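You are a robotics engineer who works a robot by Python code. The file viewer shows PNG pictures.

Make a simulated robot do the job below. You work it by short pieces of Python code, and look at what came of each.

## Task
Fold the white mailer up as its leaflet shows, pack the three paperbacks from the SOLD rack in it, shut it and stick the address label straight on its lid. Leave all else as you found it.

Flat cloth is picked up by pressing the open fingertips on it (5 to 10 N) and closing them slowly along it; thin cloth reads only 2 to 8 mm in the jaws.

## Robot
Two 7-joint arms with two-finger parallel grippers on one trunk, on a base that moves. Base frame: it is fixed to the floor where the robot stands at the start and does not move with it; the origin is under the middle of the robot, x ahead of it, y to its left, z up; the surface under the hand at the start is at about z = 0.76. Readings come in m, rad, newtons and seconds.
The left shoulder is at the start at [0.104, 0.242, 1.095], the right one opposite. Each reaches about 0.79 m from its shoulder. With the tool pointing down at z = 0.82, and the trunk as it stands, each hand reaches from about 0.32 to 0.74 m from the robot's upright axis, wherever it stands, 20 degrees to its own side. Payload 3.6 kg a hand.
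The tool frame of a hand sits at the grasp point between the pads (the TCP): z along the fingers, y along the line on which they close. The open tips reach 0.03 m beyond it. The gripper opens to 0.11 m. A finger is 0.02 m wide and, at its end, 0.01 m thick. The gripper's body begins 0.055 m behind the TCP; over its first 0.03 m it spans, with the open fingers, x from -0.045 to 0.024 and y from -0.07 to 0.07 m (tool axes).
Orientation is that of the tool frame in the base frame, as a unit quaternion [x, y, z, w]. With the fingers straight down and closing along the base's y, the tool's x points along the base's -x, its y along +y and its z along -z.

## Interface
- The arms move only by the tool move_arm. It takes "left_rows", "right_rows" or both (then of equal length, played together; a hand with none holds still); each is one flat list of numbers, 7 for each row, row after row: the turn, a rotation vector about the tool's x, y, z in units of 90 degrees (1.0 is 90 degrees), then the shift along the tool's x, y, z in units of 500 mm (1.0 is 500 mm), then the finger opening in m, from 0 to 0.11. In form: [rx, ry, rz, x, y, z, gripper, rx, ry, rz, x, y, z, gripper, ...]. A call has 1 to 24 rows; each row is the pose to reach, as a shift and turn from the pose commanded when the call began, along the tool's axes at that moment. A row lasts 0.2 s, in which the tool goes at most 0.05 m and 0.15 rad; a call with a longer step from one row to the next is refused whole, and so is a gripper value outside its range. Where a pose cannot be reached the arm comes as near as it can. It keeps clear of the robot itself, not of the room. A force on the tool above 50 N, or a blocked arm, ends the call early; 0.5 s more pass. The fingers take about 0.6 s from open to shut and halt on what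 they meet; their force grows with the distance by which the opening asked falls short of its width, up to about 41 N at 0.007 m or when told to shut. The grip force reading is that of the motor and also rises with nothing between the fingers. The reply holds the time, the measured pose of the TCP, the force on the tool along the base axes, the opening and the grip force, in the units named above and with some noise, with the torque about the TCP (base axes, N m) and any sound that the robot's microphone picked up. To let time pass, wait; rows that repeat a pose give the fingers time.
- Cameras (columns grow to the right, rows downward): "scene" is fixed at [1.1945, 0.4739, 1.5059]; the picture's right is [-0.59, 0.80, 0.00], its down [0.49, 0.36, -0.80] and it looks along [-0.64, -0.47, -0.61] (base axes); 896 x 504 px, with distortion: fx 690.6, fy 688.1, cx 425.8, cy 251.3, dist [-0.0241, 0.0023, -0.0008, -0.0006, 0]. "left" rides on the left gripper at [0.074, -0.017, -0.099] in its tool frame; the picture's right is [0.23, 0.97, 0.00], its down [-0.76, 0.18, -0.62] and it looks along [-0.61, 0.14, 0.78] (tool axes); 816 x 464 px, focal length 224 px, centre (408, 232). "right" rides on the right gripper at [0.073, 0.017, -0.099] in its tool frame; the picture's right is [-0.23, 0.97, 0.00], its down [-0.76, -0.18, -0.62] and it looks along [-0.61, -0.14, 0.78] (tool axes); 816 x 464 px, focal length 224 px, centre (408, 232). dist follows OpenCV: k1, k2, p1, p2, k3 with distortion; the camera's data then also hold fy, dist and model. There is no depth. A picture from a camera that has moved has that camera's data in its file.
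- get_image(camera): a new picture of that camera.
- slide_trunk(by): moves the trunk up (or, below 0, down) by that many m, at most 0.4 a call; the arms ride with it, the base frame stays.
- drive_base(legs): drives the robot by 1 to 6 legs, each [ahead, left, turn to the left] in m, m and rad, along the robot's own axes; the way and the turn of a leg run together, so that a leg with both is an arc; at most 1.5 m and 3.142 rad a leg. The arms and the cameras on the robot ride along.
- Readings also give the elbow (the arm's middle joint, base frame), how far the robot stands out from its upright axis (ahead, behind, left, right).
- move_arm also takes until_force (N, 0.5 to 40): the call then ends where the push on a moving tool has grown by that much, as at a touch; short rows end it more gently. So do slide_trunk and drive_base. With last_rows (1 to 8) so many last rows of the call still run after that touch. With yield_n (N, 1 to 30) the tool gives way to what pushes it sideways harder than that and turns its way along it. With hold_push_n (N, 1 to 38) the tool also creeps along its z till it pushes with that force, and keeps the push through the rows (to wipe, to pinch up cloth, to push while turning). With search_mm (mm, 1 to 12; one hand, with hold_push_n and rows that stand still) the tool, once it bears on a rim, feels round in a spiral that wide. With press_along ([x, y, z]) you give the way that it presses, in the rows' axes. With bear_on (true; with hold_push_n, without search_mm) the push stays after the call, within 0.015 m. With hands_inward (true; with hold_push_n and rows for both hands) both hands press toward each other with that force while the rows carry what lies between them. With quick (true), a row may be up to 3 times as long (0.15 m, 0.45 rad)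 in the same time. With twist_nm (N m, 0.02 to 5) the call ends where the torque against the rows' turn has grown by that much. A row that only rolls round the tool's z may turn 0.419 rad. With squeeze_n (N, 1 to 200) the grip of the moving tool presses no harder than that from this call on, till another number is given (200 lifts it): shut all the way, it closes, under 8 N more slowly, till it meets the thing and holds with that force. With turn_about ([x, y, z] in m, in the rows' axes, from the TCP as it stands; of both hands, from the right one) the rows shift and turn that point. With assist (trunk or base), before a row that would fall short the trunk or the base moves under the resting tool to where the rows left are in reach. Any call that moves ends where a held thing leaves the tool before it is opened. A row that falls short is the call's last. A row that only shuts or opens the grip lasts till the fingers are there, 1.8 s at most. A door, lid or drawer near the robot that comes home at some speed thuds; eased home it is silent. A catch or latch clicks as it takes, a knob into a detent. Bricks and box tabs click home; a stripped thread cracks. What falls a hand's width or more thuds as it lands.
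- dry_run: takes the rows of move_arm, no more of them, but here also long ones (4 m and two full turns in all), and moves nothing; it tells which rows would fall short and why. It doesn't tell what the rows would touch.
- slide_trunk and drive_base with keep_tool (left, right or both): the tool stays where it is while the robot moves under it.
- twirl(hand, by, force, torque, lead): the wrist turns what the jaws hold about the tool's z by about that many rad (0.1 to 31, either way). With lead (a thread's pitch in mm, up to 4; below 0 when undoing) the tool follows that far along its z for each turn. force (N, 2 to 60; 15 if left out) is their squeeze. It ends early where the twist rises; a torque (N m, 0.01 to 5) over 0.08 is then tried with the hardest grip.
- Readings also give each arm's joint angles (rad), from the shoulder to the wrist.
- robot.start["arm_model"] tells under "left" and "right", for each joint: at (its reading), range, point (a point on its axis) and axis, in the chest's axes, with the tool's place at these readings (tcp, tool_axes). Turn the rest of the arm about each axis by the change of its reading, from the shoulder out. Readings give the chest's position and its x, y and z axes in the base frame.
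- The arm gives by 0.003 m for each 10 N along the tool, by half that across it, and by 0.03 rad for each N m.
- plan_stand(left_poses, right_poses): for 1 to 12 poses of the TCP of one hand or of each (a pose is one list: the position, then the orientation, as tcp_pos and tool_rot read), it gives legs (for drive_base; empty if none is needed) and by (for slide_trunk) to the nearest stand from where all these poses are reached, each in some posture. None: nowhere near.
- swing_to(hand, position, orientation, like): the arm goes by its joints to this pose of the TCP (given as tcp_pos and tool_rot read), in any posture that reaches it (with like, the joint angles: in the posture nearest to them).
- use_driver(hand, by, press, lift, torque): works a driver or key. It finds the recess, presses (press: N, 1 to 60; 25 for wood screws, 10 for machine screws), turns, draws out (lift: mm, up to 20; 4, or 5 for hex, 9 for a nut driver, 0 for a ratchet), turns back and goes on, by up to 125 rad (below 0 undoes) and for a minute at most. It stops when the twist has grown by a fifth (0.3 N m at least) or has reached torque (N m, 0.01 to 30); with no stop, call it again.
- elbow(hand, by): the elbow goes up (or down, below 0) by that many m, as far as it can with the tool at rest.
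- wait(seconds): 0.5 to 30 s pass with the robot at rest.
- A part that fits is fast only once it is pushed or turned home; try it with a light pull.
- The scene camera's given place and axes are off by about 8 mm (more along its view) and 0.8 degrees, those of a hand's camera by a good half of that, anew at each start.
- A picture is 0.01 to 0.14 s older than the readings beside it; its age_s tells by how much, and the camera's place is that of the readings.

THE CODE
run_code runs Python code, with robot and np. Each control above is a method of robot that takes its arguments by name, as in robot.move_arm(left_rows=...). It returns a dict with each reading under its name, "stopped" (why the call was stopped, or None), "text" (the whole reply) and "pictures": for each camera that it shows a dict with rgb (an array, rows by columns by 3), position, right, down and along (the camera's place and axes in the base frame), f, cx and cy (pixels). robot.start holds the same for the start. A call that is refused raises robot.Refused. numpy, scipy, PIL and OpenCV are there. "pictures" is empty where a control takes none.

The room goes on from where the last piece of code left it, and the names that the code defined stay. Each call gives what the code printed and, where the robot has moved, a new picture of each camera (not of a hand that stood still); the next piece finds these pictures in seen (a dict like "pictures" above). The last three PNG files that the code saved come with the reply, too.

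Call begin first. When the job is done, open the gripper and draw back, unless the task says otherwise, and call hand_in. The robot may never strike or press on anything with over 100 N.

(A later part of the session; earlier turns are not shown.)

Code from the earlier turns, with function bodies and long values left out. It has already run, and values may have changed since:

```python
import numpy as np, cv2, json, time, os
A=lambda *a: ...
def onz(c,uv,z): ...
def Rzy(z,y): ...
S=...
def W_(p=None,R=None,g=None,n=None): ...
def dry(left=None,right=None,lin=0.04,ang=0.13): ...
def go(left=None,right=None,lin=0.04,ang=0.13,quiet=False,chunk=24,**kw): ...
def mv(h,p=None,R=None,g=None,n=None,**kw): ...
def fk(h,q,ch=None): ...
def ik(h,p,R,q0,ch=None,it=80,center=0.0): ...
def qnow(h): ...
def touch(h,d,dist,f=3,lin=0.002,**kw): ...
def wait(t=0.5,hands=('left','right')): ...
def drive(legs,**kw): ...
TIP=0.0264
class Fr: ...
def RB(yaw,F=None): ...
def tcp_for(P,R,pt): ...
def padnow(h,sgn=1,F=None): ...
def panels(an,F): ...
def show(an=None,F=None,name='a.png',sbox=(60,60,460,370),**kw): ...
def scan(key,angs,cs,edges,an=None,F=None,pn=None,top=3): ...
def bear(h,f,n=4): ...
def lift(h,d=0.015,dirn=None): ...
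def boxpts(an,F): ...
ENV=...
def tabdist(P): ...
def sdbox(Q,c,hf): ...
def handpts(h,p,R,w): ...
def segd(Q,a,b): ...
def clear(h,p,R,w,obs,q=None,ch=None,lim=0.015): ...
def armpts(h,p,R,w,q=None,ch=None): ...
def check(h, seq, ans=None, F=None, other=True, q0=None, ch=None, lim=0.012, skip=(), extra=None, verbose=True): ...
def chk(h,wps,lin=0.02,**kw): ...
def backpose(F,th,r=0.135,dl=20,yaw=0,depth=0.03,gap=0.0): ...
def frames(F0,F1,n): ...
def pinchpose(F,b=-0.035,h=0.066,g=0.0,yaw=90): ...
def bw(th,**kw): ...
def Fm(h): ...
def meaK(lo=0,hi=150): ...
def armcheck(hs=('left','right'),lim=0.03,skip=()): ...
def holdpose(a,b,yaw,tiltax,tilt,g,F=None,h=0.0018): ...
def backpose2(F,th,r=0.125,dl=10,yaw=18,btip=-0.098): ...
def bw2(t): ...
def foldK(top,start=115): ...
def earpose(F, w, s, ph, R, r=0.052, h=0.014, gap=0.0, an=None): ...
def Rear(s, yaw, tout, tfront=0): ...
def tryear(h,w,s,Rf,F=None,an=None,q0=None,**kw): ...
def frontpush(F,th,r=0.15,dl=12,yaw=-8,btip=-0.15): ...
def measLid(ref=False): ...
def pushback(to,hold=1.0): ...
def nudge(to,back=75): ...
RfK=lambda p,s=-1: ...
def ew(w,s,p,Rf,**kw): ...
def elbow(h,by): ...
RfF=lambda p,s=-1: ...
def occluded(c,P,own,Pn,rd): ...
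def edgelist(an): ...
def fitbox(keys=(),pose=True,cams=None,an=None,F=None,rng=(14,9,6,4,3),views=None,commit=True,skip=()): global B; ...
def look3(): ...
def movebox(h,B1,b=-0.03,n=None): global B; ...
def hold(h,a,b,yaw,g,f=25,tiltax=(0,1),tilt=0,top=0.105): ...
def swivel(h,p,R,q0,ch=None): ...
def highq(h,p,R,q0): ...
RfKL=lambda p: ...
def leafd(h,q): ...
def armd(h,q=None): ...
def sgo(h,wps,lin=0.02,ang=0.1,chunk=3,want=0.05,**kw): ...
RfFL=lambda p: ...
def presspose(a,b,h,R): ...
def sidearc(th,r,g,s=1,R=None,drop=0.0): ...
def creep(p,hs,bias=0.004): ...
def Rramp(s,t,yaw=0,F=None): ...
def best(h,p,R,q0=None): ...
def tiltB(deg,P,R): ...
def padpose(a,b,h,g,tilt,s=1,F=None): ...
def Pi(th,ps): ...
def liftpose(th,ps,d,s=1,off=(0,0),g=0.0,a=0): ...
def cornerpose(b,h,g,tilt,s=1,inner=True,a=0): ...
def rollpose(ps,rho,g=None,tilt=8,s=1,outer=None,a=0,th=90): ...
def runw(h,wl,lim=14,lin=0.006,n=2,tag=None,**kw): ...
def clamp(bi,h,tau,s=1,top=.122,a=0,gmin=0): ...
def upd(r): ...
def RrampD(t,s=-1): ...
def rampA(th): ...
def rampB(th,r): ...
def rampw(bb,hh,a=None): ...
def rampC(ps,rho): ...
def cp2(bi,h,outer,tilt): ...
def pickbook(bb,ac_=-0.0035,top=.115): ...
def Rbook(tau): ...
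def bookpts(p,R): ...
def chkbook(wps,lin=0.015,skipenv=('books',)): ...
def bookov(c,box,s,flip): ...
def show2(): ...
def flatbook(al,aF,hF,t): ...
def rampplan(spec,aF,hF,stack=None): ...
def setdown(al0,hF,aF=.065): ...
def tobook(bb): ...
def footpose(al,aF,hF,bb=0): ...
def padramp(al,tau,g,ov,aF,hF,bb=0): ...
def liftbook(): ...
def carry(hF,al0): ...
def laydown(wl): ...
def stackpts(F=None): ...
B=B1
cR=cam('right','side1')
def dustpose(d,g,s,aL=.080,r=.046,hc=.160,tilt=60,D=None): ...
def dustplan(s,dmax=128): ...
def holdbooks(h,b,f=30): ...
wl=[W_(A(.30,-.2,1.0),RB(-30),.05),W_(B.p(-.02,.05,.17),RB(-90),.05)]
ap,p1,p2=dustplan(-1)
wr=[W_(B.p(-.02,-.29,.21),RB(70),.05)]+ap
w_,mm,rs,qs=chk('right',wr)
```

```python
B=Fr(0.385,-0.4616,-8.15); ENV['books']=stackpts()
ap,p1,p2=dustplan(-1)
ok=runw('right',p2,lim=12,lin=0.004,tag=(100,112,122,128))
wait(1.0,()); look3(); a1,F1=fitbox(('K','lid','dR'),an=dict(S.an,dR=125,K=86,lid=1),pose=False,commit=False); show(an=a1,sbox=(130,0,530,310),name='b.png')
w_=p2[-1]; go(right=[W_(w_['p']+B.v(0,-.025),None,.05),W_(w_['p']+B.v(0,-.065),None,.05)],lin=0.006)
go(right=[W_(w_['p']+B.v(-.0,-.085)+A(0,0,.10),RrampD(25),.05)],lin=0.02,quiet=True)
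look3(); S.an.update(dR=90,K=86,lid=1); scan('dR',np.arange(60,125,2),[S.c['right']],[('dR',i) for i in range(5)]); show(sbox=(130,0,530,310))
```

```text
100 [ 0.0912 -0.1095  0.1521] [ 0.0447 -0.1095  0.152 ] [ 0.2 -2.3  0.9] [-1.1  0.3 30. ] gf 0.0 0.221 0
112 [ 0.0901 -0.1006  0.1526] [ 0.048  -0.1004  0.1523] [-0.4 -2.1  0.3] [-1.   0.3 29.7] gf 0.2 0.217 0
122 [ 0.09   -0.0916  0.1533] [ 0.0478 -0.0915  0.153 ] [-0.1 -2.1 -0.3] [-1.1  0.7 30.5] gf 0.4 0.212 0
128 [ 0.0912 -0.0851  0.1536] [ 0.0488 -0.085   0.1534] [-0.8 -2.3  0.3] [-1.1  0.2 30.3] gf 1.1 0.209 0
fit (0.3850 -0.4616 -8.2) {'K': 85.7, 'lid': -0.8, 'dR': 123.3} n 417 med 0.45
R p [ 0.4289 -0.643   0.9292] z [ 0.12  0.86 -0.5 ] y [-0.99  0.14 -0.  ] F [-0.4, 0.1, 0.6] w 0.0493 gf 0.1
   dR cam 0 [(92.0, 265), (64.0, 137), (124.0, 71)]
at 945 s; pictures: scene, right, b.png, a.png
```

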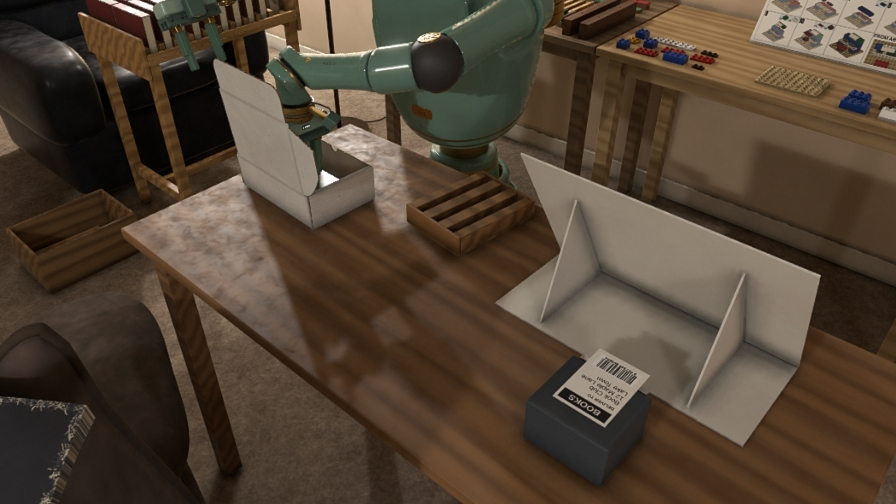

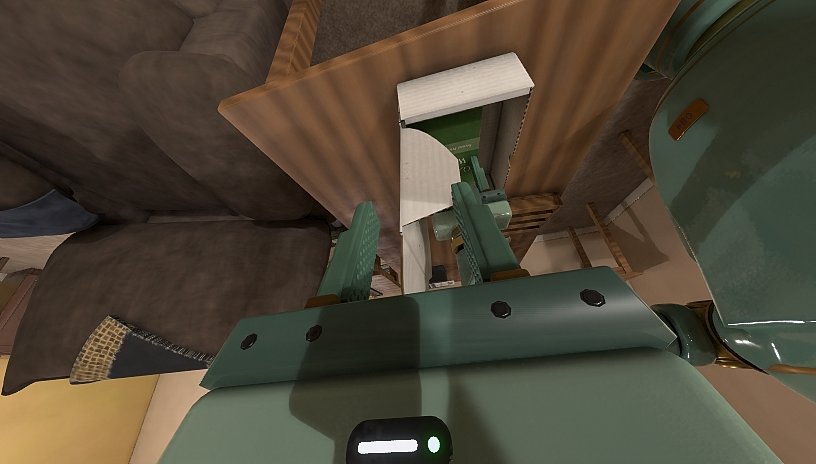

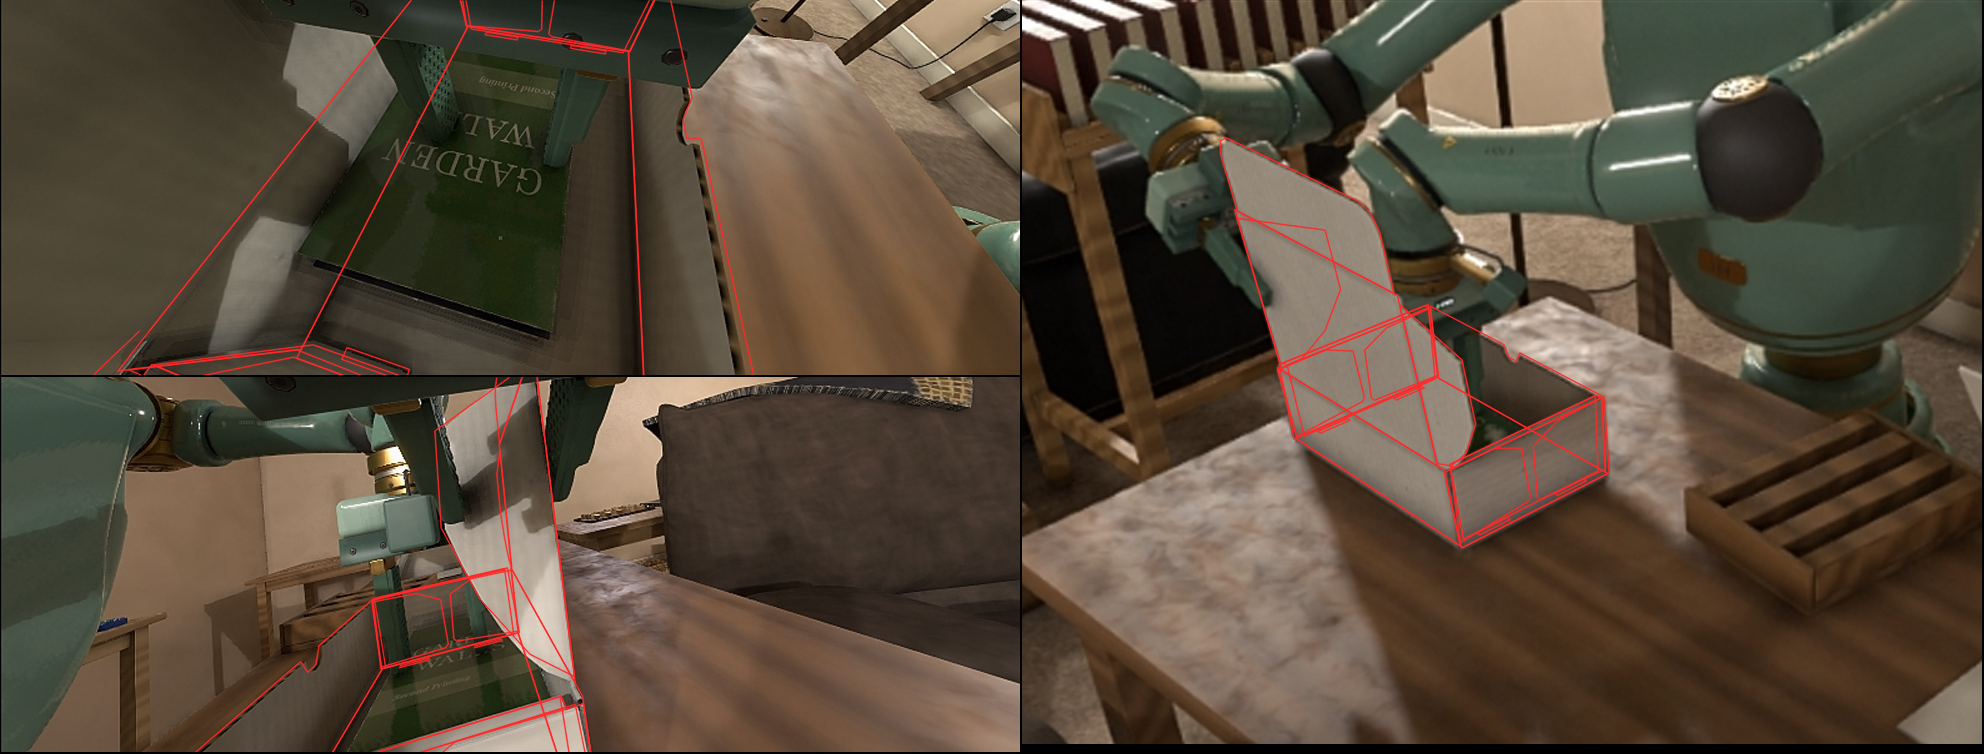

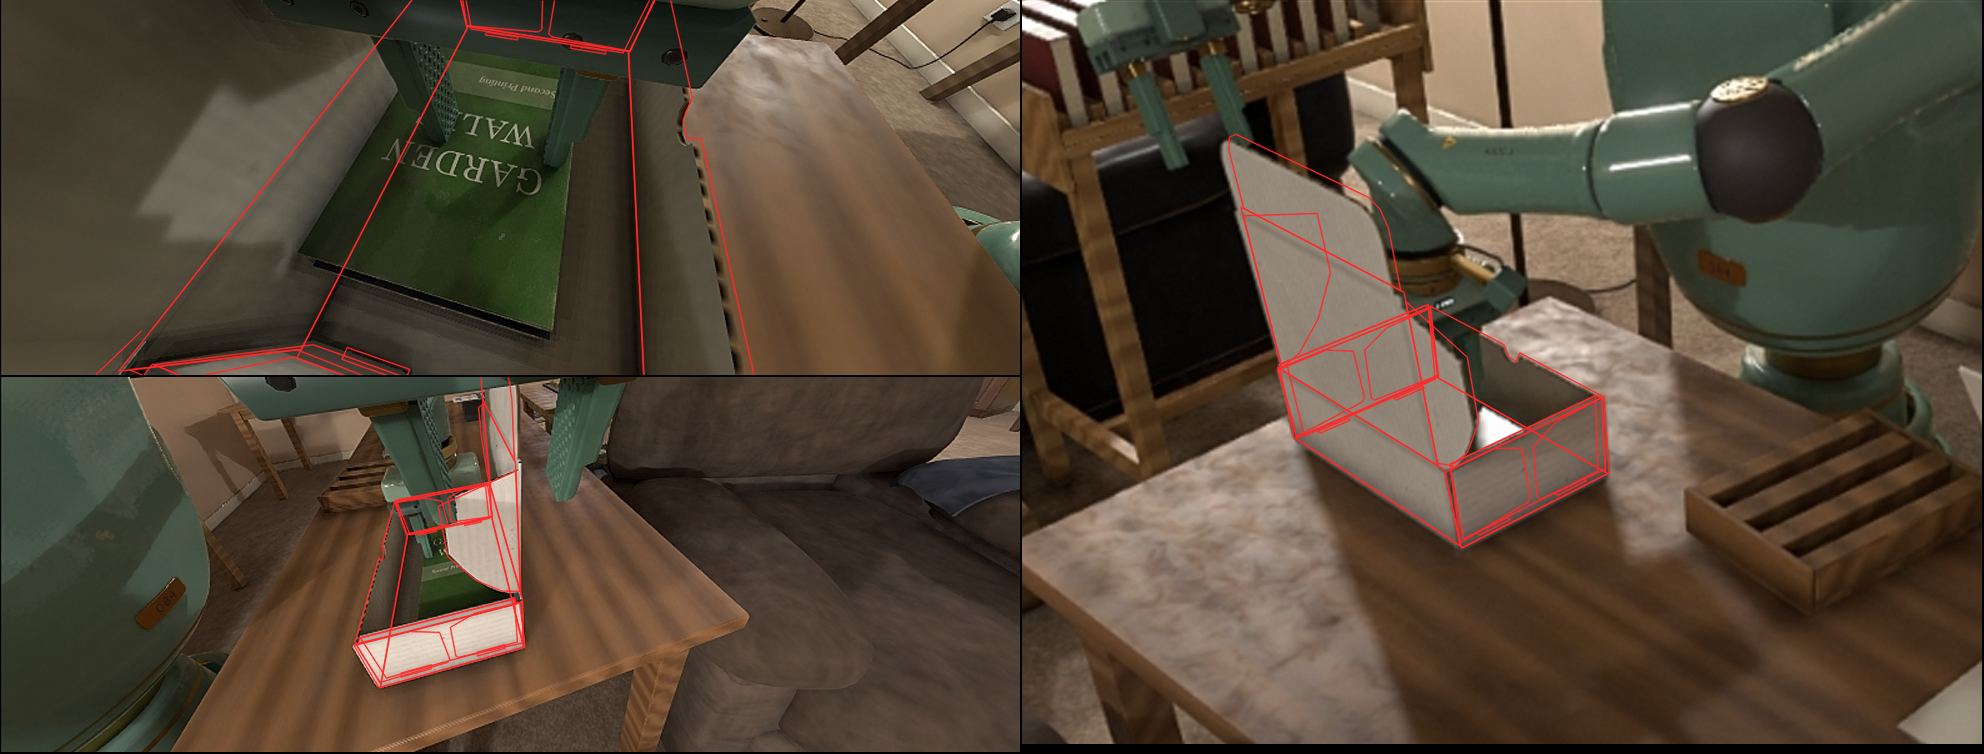

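```python
S.an.update(dR=92,K=85.7,lid=-0.8)
lift('left',0.03); mv('left',B.p(-.015,.02,.16),lin=0.02,quiet=True)
ap,p1,p2=dustplan(1)
wl=[W_(B.p(-.03,.12,.19),RB(-90),.05),W_(B.p(.0,.25,.21),RrampD(30,1),.05)]+ap
w_,mm,rs,qs=chk('left',wl); w2_,mm2,rs2,qs2=chk('left',wl+p1+p2,skip=('dL',)); dry(left=wl+p1+p2)
print([round(armd('left',q),3) for q in qs2[::3]])
print(best('left',ap[0]['p'],ap[0]['R'],qs[-1]),best('left',ap[1]['p'],ap[1]['R'],qs[-1]))
```

```text
left ik 0.000 margin 0.37 | fin-/dL 9@23
left ik 0.000 margin 0.37 | fin+/lid 1@35, tip+/lid 1@34
dry: every row is in reach
[np.float64(0.169), np.float64(0.139), np.float64(0.116), np.float64(0.105), np.float64(0.079), np.float64(0.043), np.float64(0.036), np.float64(0.071), np.float64(0.088), np.float64(0.077), np.float64(0.068), np.float64(0.066)]
('d 0.040..0.107', np.float64(0.101), array([ 1.24,  0.13,  0.2 ,  0.88,  2.16, -2.68, -0.29]), array([ 0.3 , -0.14,  0.98])) ('d 0.060..0.103', np.float64(0.103), array([ 1.19,  0.28, -0.32,  0.95,  2.22, -2.11, -0.59]), array([ 0.29, -0.11,  0.97]))
at 948 s; pictures: scene, left
```

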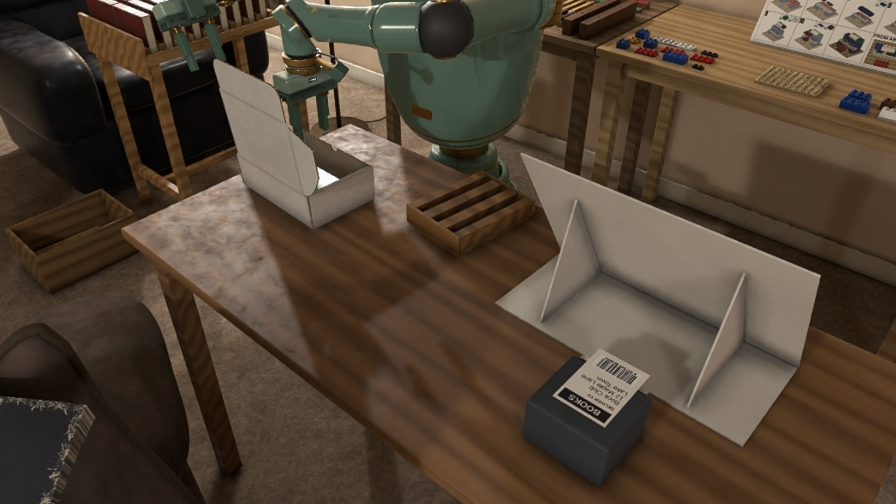

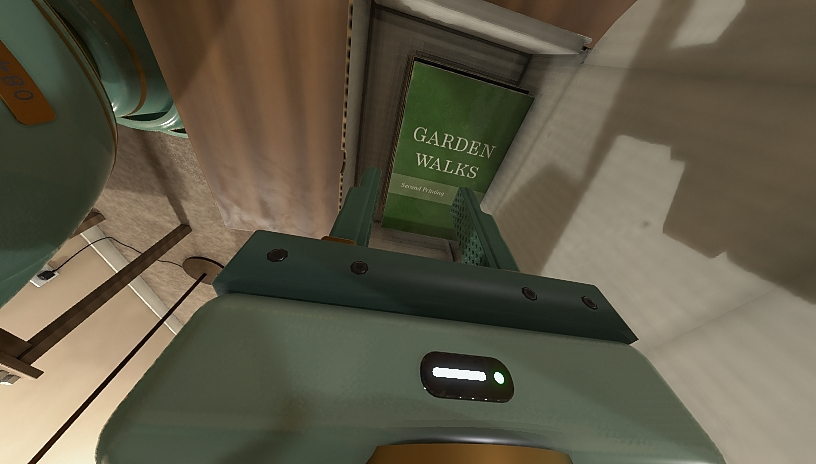

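```python
wl[-1]=dustpose(0,.05,1,aL=.107); wl[-2]=dict(wl[-1],p=wl[-1]['p']+B.v(0,.035)+A(0,0,.02))
sgo('left',wl,lin=0.02,chunk=3,want=0.0)
wr=[W_(B.p(-.04,-.20,.25),RB(90),.05),W_(B.p(-.04,-.03,.20),RB(90),.05)]
w_,mm,rs,qs=chk('right',wr); assert w_<.003 and all(v[0]>.006 for v in rs.values())
sgo('right',wr,lin=0.025,chunk=5)
look3(); fitbox(('F','K','lid','dR','dL')); ENV['books']=stackpts(); show(sbox=(130,0,530,310),name='b.png')
holdbooks('right',-0.015)
look3(); show(sbox=(130,0,530,310)); armcheck()
```

```text
arm clearance 156 141 117 98 61 38 50 71
L p [ 0.5531 -0.301   0.93  ] z [-0.12 -0.86 -0.5 ] y [ 0.99 -0.14 -0.  ] F [0.5, 0.4, 0.1] w 0.0503 gf 0.0
right ik 0.000 margin 0.36 | 
arm clearance 312 300 271
R p [ 0.34  -0.485  0.967] z [ 0.   -0.01 -1.  ] y [-0.99  0.15 -0.  ] F [-0.3, -1.0, -0.4] w 0.0493 gf 0.0
fit (0.3856 -0.4617 -8.4) {'F': 88.3, 'K': 86.8, 'lid': -2.4, 'dR': 91.9, 'dL': 1.7} n 629 med 0.28
right ik 0.000 margin 0.59 | rail/lid 7@7
R p [ 0.3912 -0.4765  0.835 ] z [ 0. -0. -1.] y [-0.99  0.14 -0.  ] F [1.3, 0.4, 1.3] w 0.0494 gf 0.1
    stopped in row 6 (right hand): the force on the tool changed by as much as was asked; the commanded pose now lies on the row's line, as far along as the tool got
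touch h [-0.0168 -0.014   0.0439]
R p [ 0.3911 -0.4766  0.8346] z [ 0. -0. -1.] y [-0.99  0.14 -0.  ] F [-0.5, -3.5, 30.0] w 0.0494 gf 0.1
  left [ 1.38  0.48 -0.95  0.91  2.57 -1.71 -0.86] fin-/dL 12
  right [ 1.34  0.3  -1.28  1.65  1.9  -2.16  0.5 ] rail/lid 8, body/lid 13, fore/dR 15, cam/dR 17, brk/dR 21, fin+/books 27, fin-/books 28, fore/tuck 34, fore/lid 39
at 966 s; pictures: scene, right, left, b.png, a.png
```

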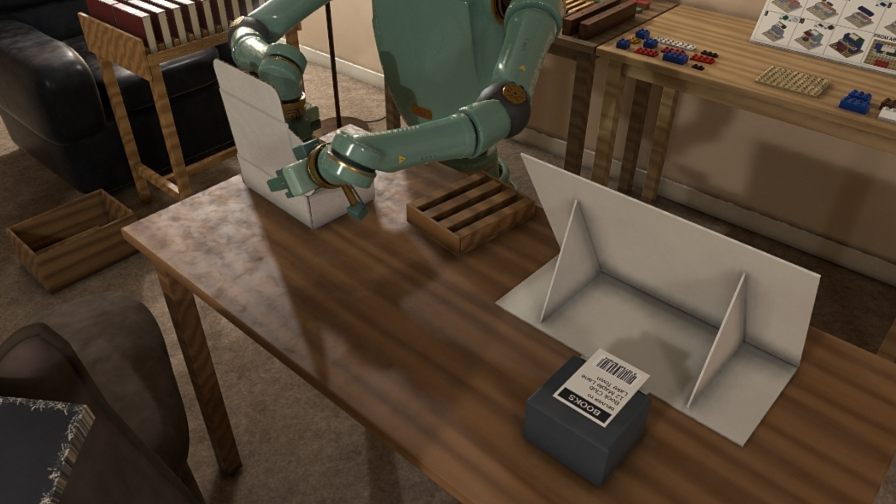

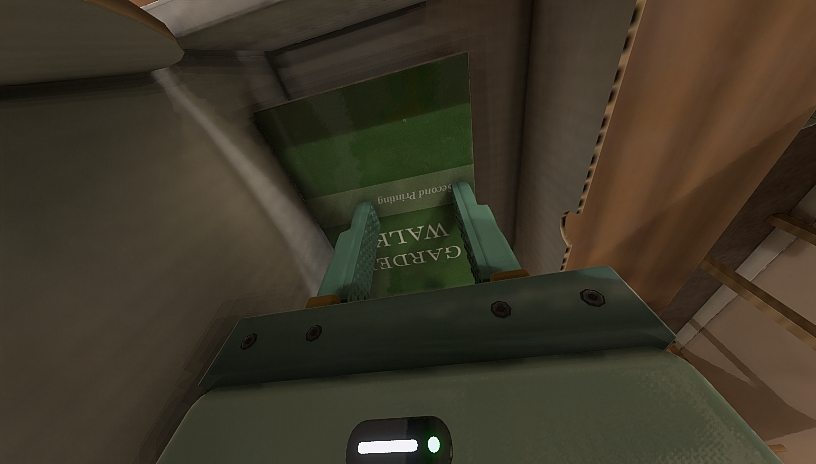

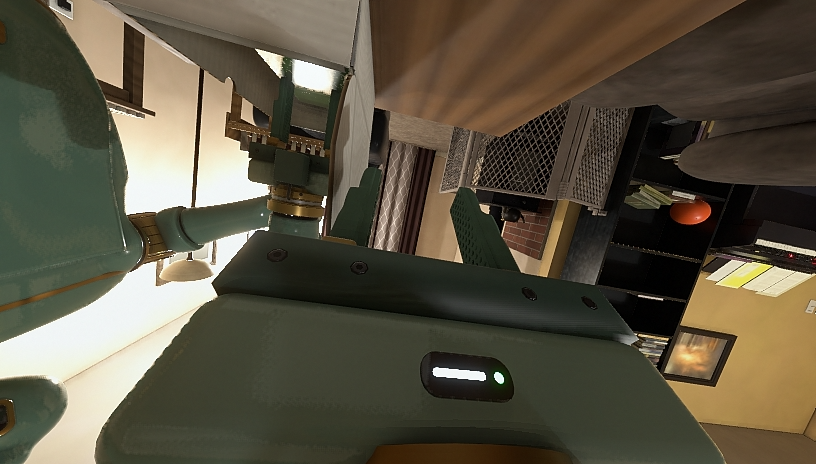

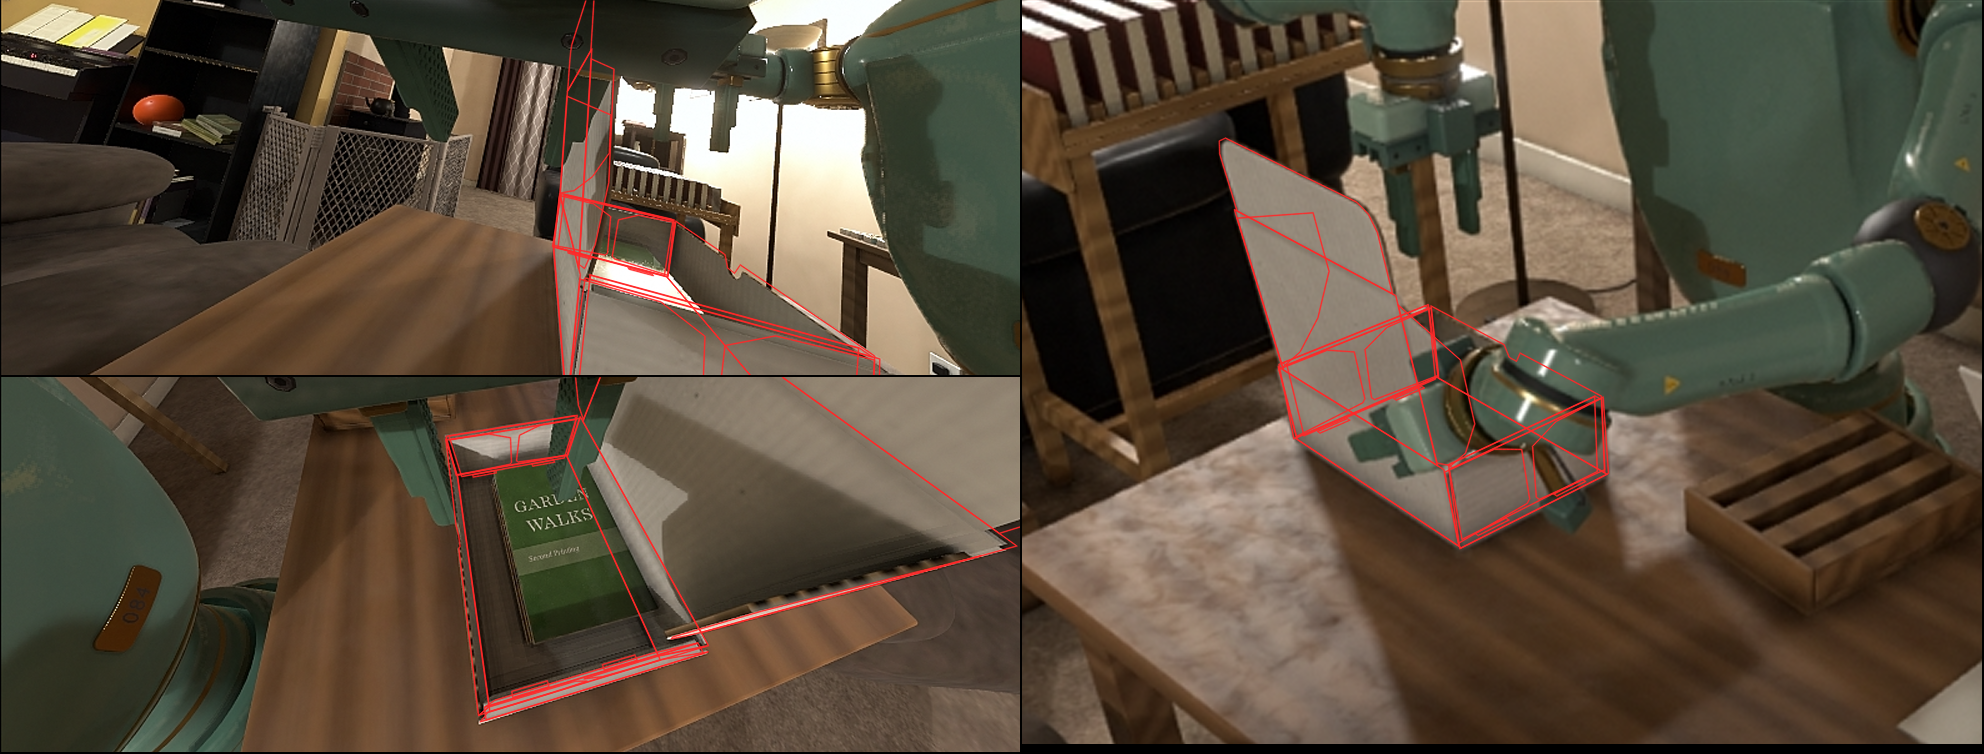

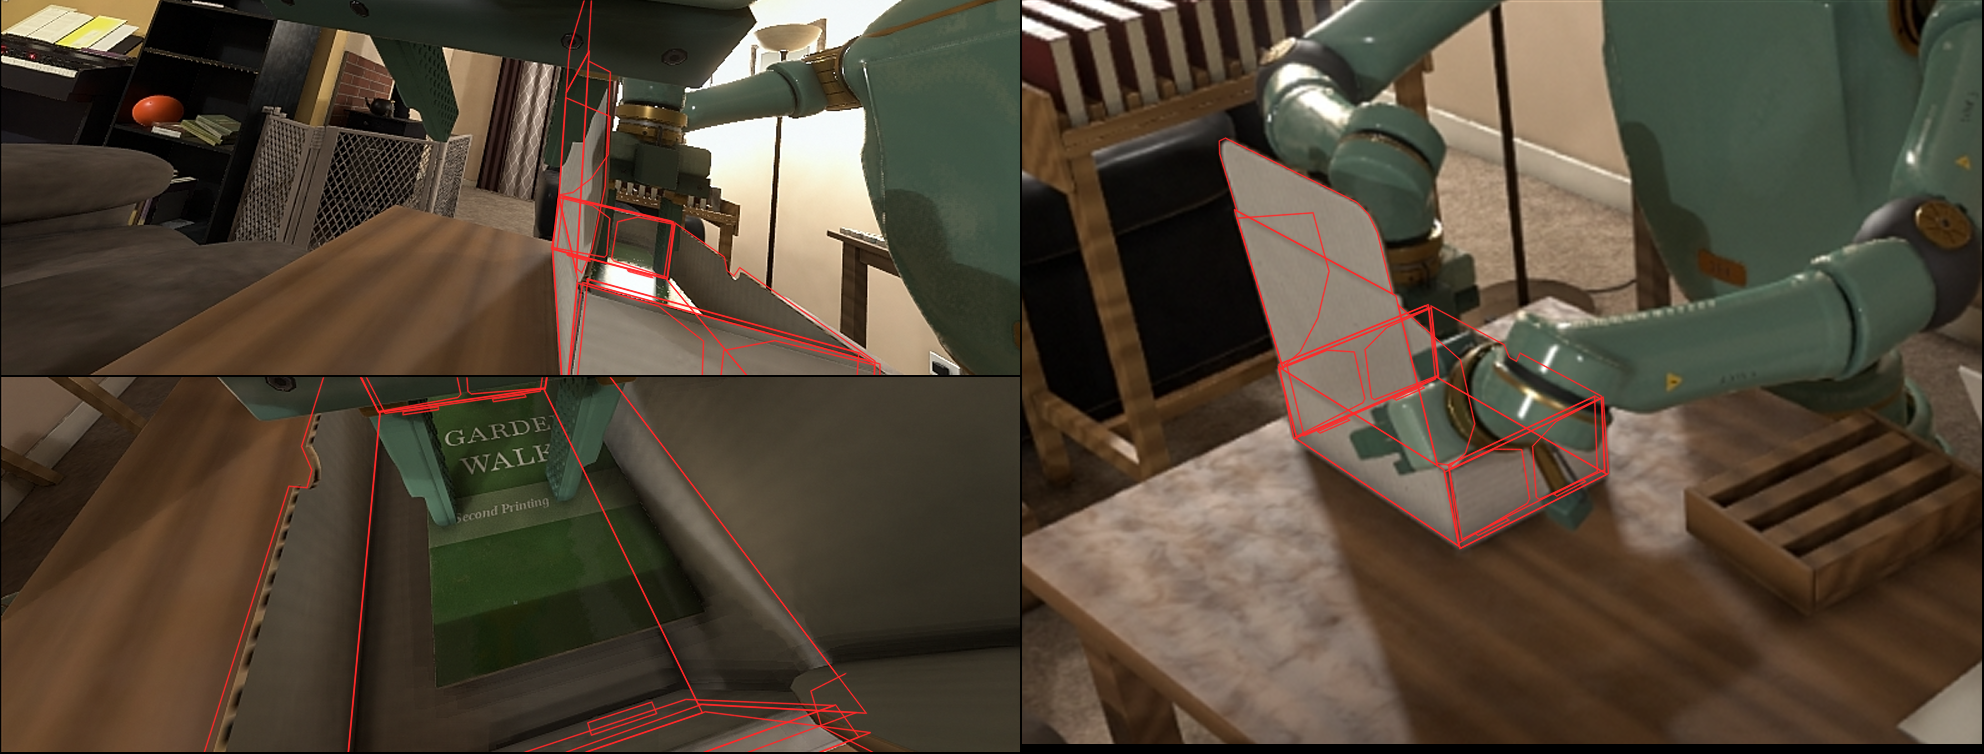

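```python
ap,p1,p2=dustplan(1)
ok=runw('left',p1,lim=10,lin=0.005,tag=(0,15,30,45,60,75,88))
if ok: ok=runw('left',p2,lim=12,lin=0.004,tag=(100,112,122,128))
if ok:
    wait(1.0,()); look3(); a1,F1=fitbox(('K','lid','dL'),an=dict(S.an,dL=125,K=86,lid=0),pose=False,commit=False); show(an=a1,sbox=(130,0,530,310),name='b.png')
    w_=p2[-1]; go(left=[W_(w_['p']+B.v(0,.025),None,.05),W_(w_['p']+B.v(0,.065),None,.05)],lin=0.006)
    sgo('left',[W_(w_['p']+B.v(-.0,.085)+A(0,0,.10),RrampD(25,1),.05)],lin=0.02,want=0)
    look3(); S.an.update(dL=90,K=86,lid=0); scan('dL',np.arange(60,125,2),[S.c['left'],S.c['scene']],[('dL',i) for i in range(5)]); show(sbox=(130,0,530,310))
```

```text
0 [0.0912 0.1603 0.1527] [0.1415 0.1603 0.1528] [ 0.3  0.4 -0.3] [-0.1 -2.8 28.8] gf 0.2 0.056 0
15 [0.0804 0.1603 0.1517] [0.1305 0.1603 0.1518] [1.1 0.9 0.5] [ 0.1 -2.2 28.4] gf 0.1 0.053 0
30 [0.0699 0.1568 0.1508] [0.1198 0.1569 0.151 ] [ 2.1  2.6 -2. ] [-1.1 -2.8 28.3] gf 0.0 0.050 0
45 [0.0581 0.1495 0.1512] [0.1083 0.1494 0.1515] [ 2.2  3.5 -1.4] [-1.1 -2.5 28.4] gf 0.1 0.051 0
60 [0.0517 0.14   0.1523] [0.1019 0.1399 0.1526] [ 1.8  2.8 -1.6] [-0.6 -2.1 28.1] gf 0.1 0.054 0
75 [0.0463 0.1281 0.1511] [0.0965 0.128  0.1514] [ 1.5  2.3 -1.3] [-1.2 -1.4 28.2] gf 0.0 0.057 0
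88 [0.0448 0.1175 0.1525] [0.0949 0.1174 0.1528] [ 1.3  3.4 -1.1] [-2.  -2.4 30.9] gf 0.0 0.061 0
100 [0.0473 0.1113 0.1539] [0.0932 0.111  0.1541] [ 0.5  3.5 -0.2] [-1.8 -2.  30.3] gf 0.1 0.064 0
112 [0.0496 0.0998 0.1524] [0.0915 0.0999 0.1526] [-0.3  2.9 -0.1] [-1.8 -1.5 30.3] gf 0.8 0.067 0
122 [0.0503 0.0917 0.1521] [0.0922 0.0919 0.1523] [-0.6  2.8  0.5] [-1.2 -1.6 30. ] gf 0.5 0.070 0
128 [0.0493 0.0857 0.151 ] [0.0914 0.0858 0.1512] [-0.9  2.1 -0.3] [-1.  -1.4 30. ] gf 1.1 0.071 0
fit (0.3856 -0.4617 -8.4) {'K': 86.7, 'lid': -2.6, 'dL': 127.2} n 370 med 0.45
L p [ 0.4812 -0.3004  0.9308] z [-0.12 -0.86 -0.5 ] y [ 0.99 -0.14  0.  ] F [0.0, 0.1, -1.1] w 0.0502 gf 0.2
arm clearance 61 87 99
L p [ 0.4848 -0.2833  1.0276] z [-0.06 -0.41 -0.91] y [ 0.99 -0.14  0.  ] F [0.7, 0.4, -0.4] w 0.0502 gf 0.0
   dL cam 0 [(82.0, 140), (120.0, 27)]
   dL cam 1 [(92.0, 211), (124.0, 55)]
at 986 s; pictures: scene, left, b.png, a.png
```

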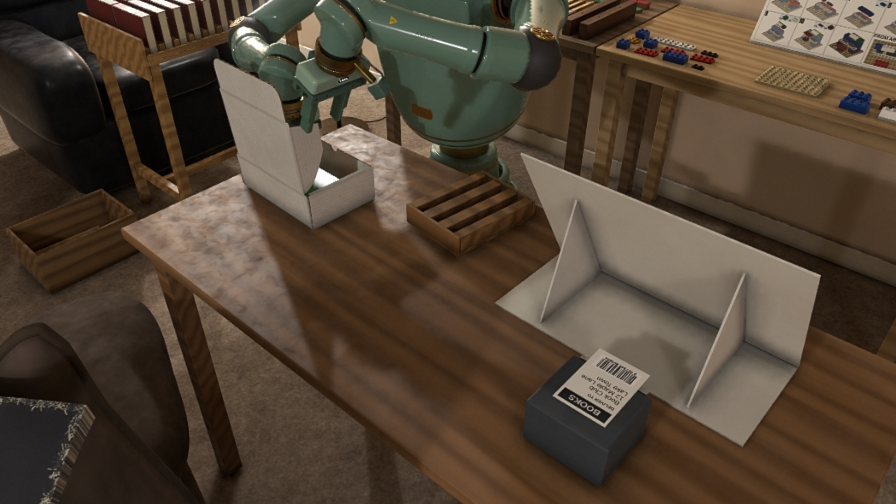

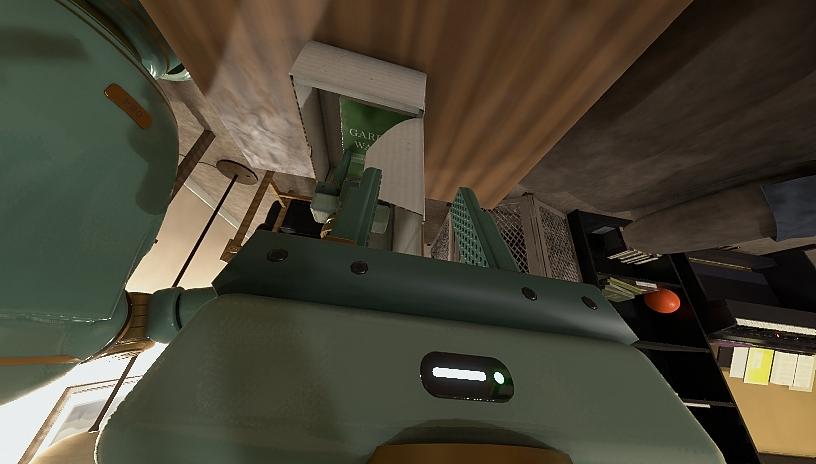

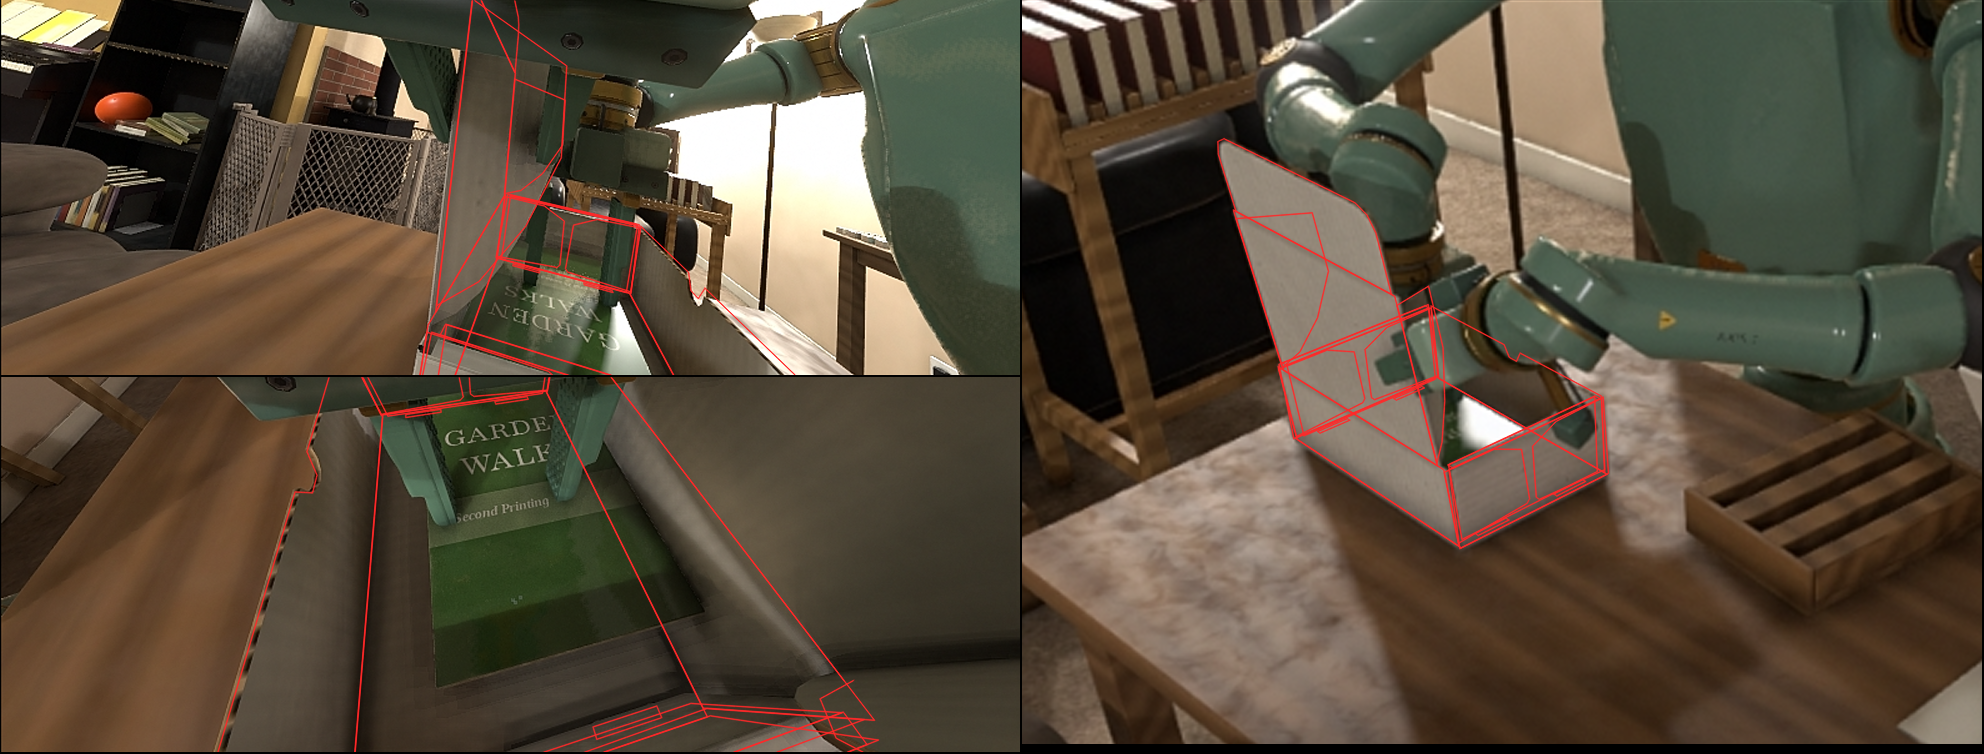

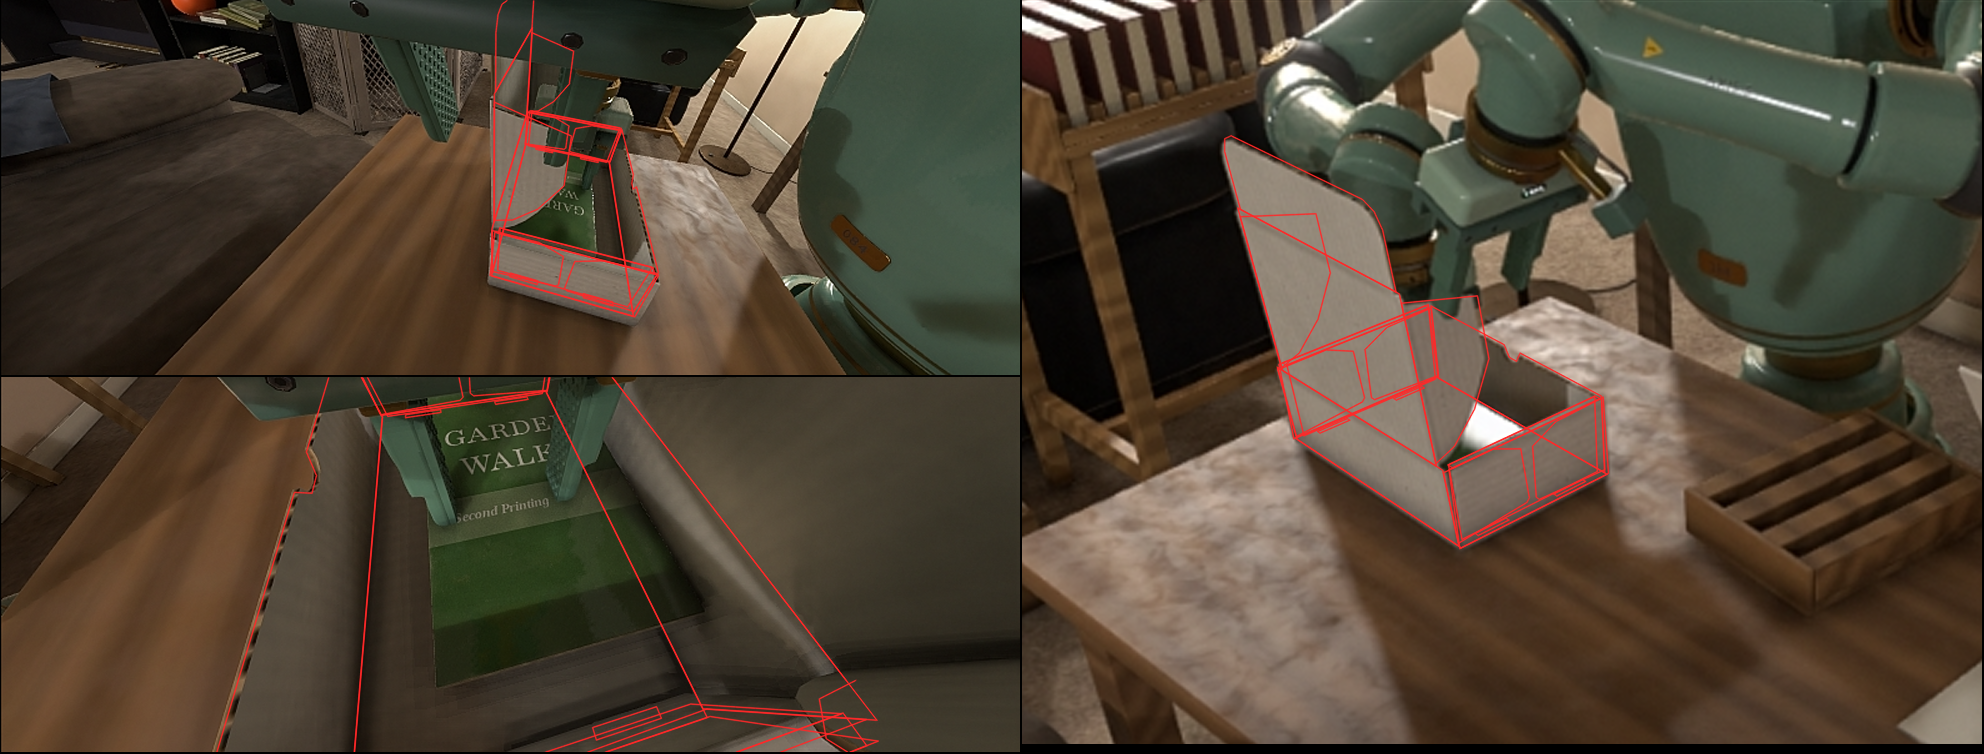

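```python
lift('right',0.03); mv('right',B.p(-.04,-.02,.20),lin=0.02,quiet=True)
S.an.update(dL=91)
look3(); fitbox(('F','K','lid','dR','dL')); ENV['books']=stackpts()
def tuckpose(an,gam,bb,r=.034,g=0.0,dz=0.0):
    T=panels(an,B)['tuck'][0]; u=T[:3,0]; n=-T[:3,2]; P=(T@A(.2985+r,bb,.0009,1))[:3]+A(0,0,dz)
    z=-u*np.sin(np.radians(gam))+B.v(0,1)*np.cos(np.radians(gam)); R=Rzy(z,-n)
    return W_(P-z*TIP,R,g)
an0=dict(S.an); l0=an0['lid']
def anat(t): return dict(an0,tuck=t,lid=l0+min(1,t/25)*4)
for gam,bb in ((35,-.075),(50,-.06),(65,-.04),(90,-.03)):
    ts=list(range(0,101,10)); wl=[tuckpose(anat(t),gam,bb) for t in ts]
    seq=[(w['p'],w['R'],.002) for w in wl]; q0=ik('right',seq[0][0],seq[0][1],qnow('right'))[0]
    print(gam,end=' '); w_,mm,rs,qs=check('right',seq,[anat(t) for t in ts],q0=q0,skip=('tuck',)); print('   ',qs[0].round(2),qs[-1].round(2),fk('right',qs[-1])[2][5].round(2))
    dry(right=wl)
```

```text
fit (0.3866 -0.4603 -8.6) {'F': 89.0, 'K': 85.9, 'lid': -0.7, 'dR': 92.2, 'dL': 91.0} n 753 med 0.31
35 right ik 0.000 margin 0.27 | fin+/dR -3@10, tip+/dR 6@10
    [ 1.26  0.55 -0.57  1.5   2.34 -1.86 -0.1 ] [ 0.32  0.48 -0.2   2.16  1.55 -0.67 -2.21] [ 0.28 -0.7   0.96]
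dry: every row is in reach
50 right ik 0.000 margin 0.13 | fin+/dR 3@10
    [ 1.47  0.51 -0.78  1.45  2.34 -1.99  0.06] [ 0.4   0.65 -0.56  2.28  0.03 -0.42 -0.85] [ 0.24 -0.64  0.96]
dry: every row is in reach
65 right ik 0.000 margin 0.09 | 
    [ 1.67  0.41 -1.02  1.34  2.38 -2.12  0.19] [ 1.    0.74 -1.38  2.29 -0.42 -1.28  0.26] [ 0.22 -0.57  0.95]
dry: every row is in reach
90 right ik 0.000 margin 0.06 | 
    [ 1.95  0.19 -1.43  1.09  2.57 -2.33  0.31] [ 1.51  0.33 -1.92  2.13  0.57 -2.67  1.28] [ 0.22 -0.47  0.95]
dry: every row is in reach
at 989 s; pictures: scene, right
```

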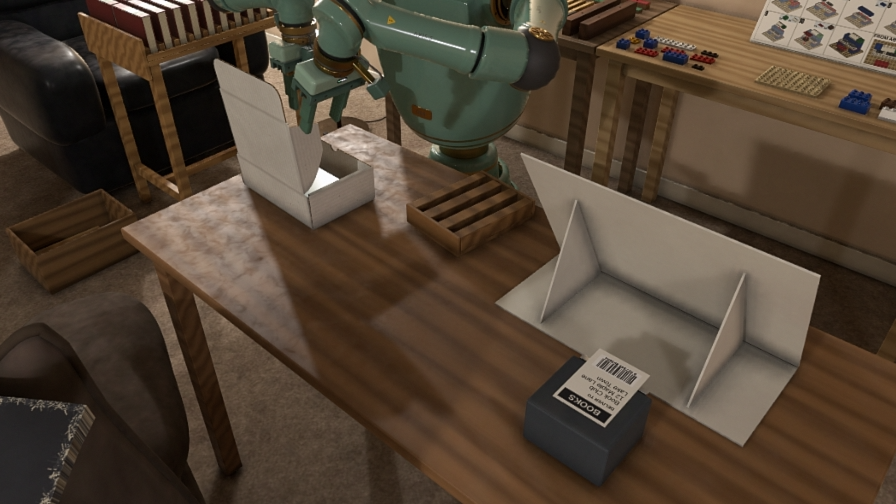

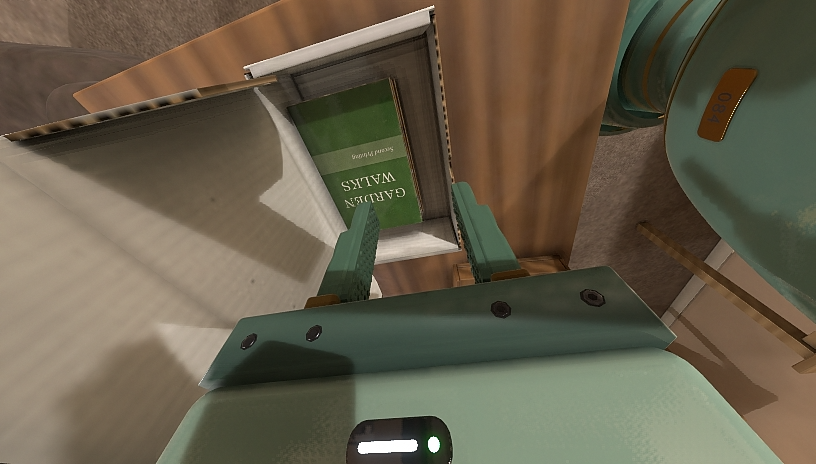

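```python
gam,bb=40,-.045
ts=list(range(0,96,8))+[95]; wl=[tuckpose(anat(t),gam,bb) for t in ts]
seq=[(w['p'],w['R'],.002) for w in wl]; q0=ik('right',seq[0][0],seq[0][1],qnow('right'))[0]
sk=[(n,'tuck') for n in ('tip+','tip-','fin+','fin-')]
w_,mm,rs,qs=check('right',seq,[anat(t) for t in ts],q0=q0,skip=sk); print(qs[0].round(2),qs[-1].round(2))
w0=tuckpose(an0,gam,bb,g=.036); z=w0['R'][:,2]
wr=[W_(B.p(-.04,-.10,.25),RB(90),.036),W_(B.p(0,-.17,.33),w0['R']),W_(w0['p']-z*.075+A(0,0,.005)),w0]
w_,mm,rs,qs=chk('right',wr); dry(right=wr)
assert w_<.003 and all(v[0]>.006 for v in rs.values())
sgo('right',wr[:3],lin=0.025,chunk=5)
look3(); fitbox(('K','lid','tuck'),pose=False); show(sbox=(130,0,530,310),name='b.png')
an0=dict(S.an); l0=an0['lid']; w0=tuckpose(an0,gam,bb,g=.036)
go(right=[w0,W_(n=2)],lin=0.01)
look3(); show(sbox=(130,0,530,310))
```

```text
right ik 0.000 margin 0.22 | fin+/dR 7@12, rail/dR 11@12
[ 1.33  0.49 -0.64  1.48  2.28 -1.88 -0.02] [ 0.45  0.62 -0.48  2.23  0.81 -0.47 -1.45]
right ik 0.000 margin 0.19 | 
dry: every row is in reach
arm clearance 307 301 292 286
R p [ 0.4674 -0.5996  1.0884] z [ 0.06  0.77 -0.64] y [-0.98  0.15  0.09] F [-0.1, 0.0, 0.3] w 0.0355 gf 0.0
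fit (0.3866 -0.4603 -8.6) {'K': 86.0, 'lid': 0.1, 'tuck': 0.4} n 739 med 0.30
R p [ 0.4704 -0.5401  1.0371] z [ 0.08  0.77 -0.64] y [-0.99  0.15  0.07] F [1.4, -0.4, 0.3] w 0.0355 gf 0.1
at 996 s; pictures: scene, right, b.png, a.png
```

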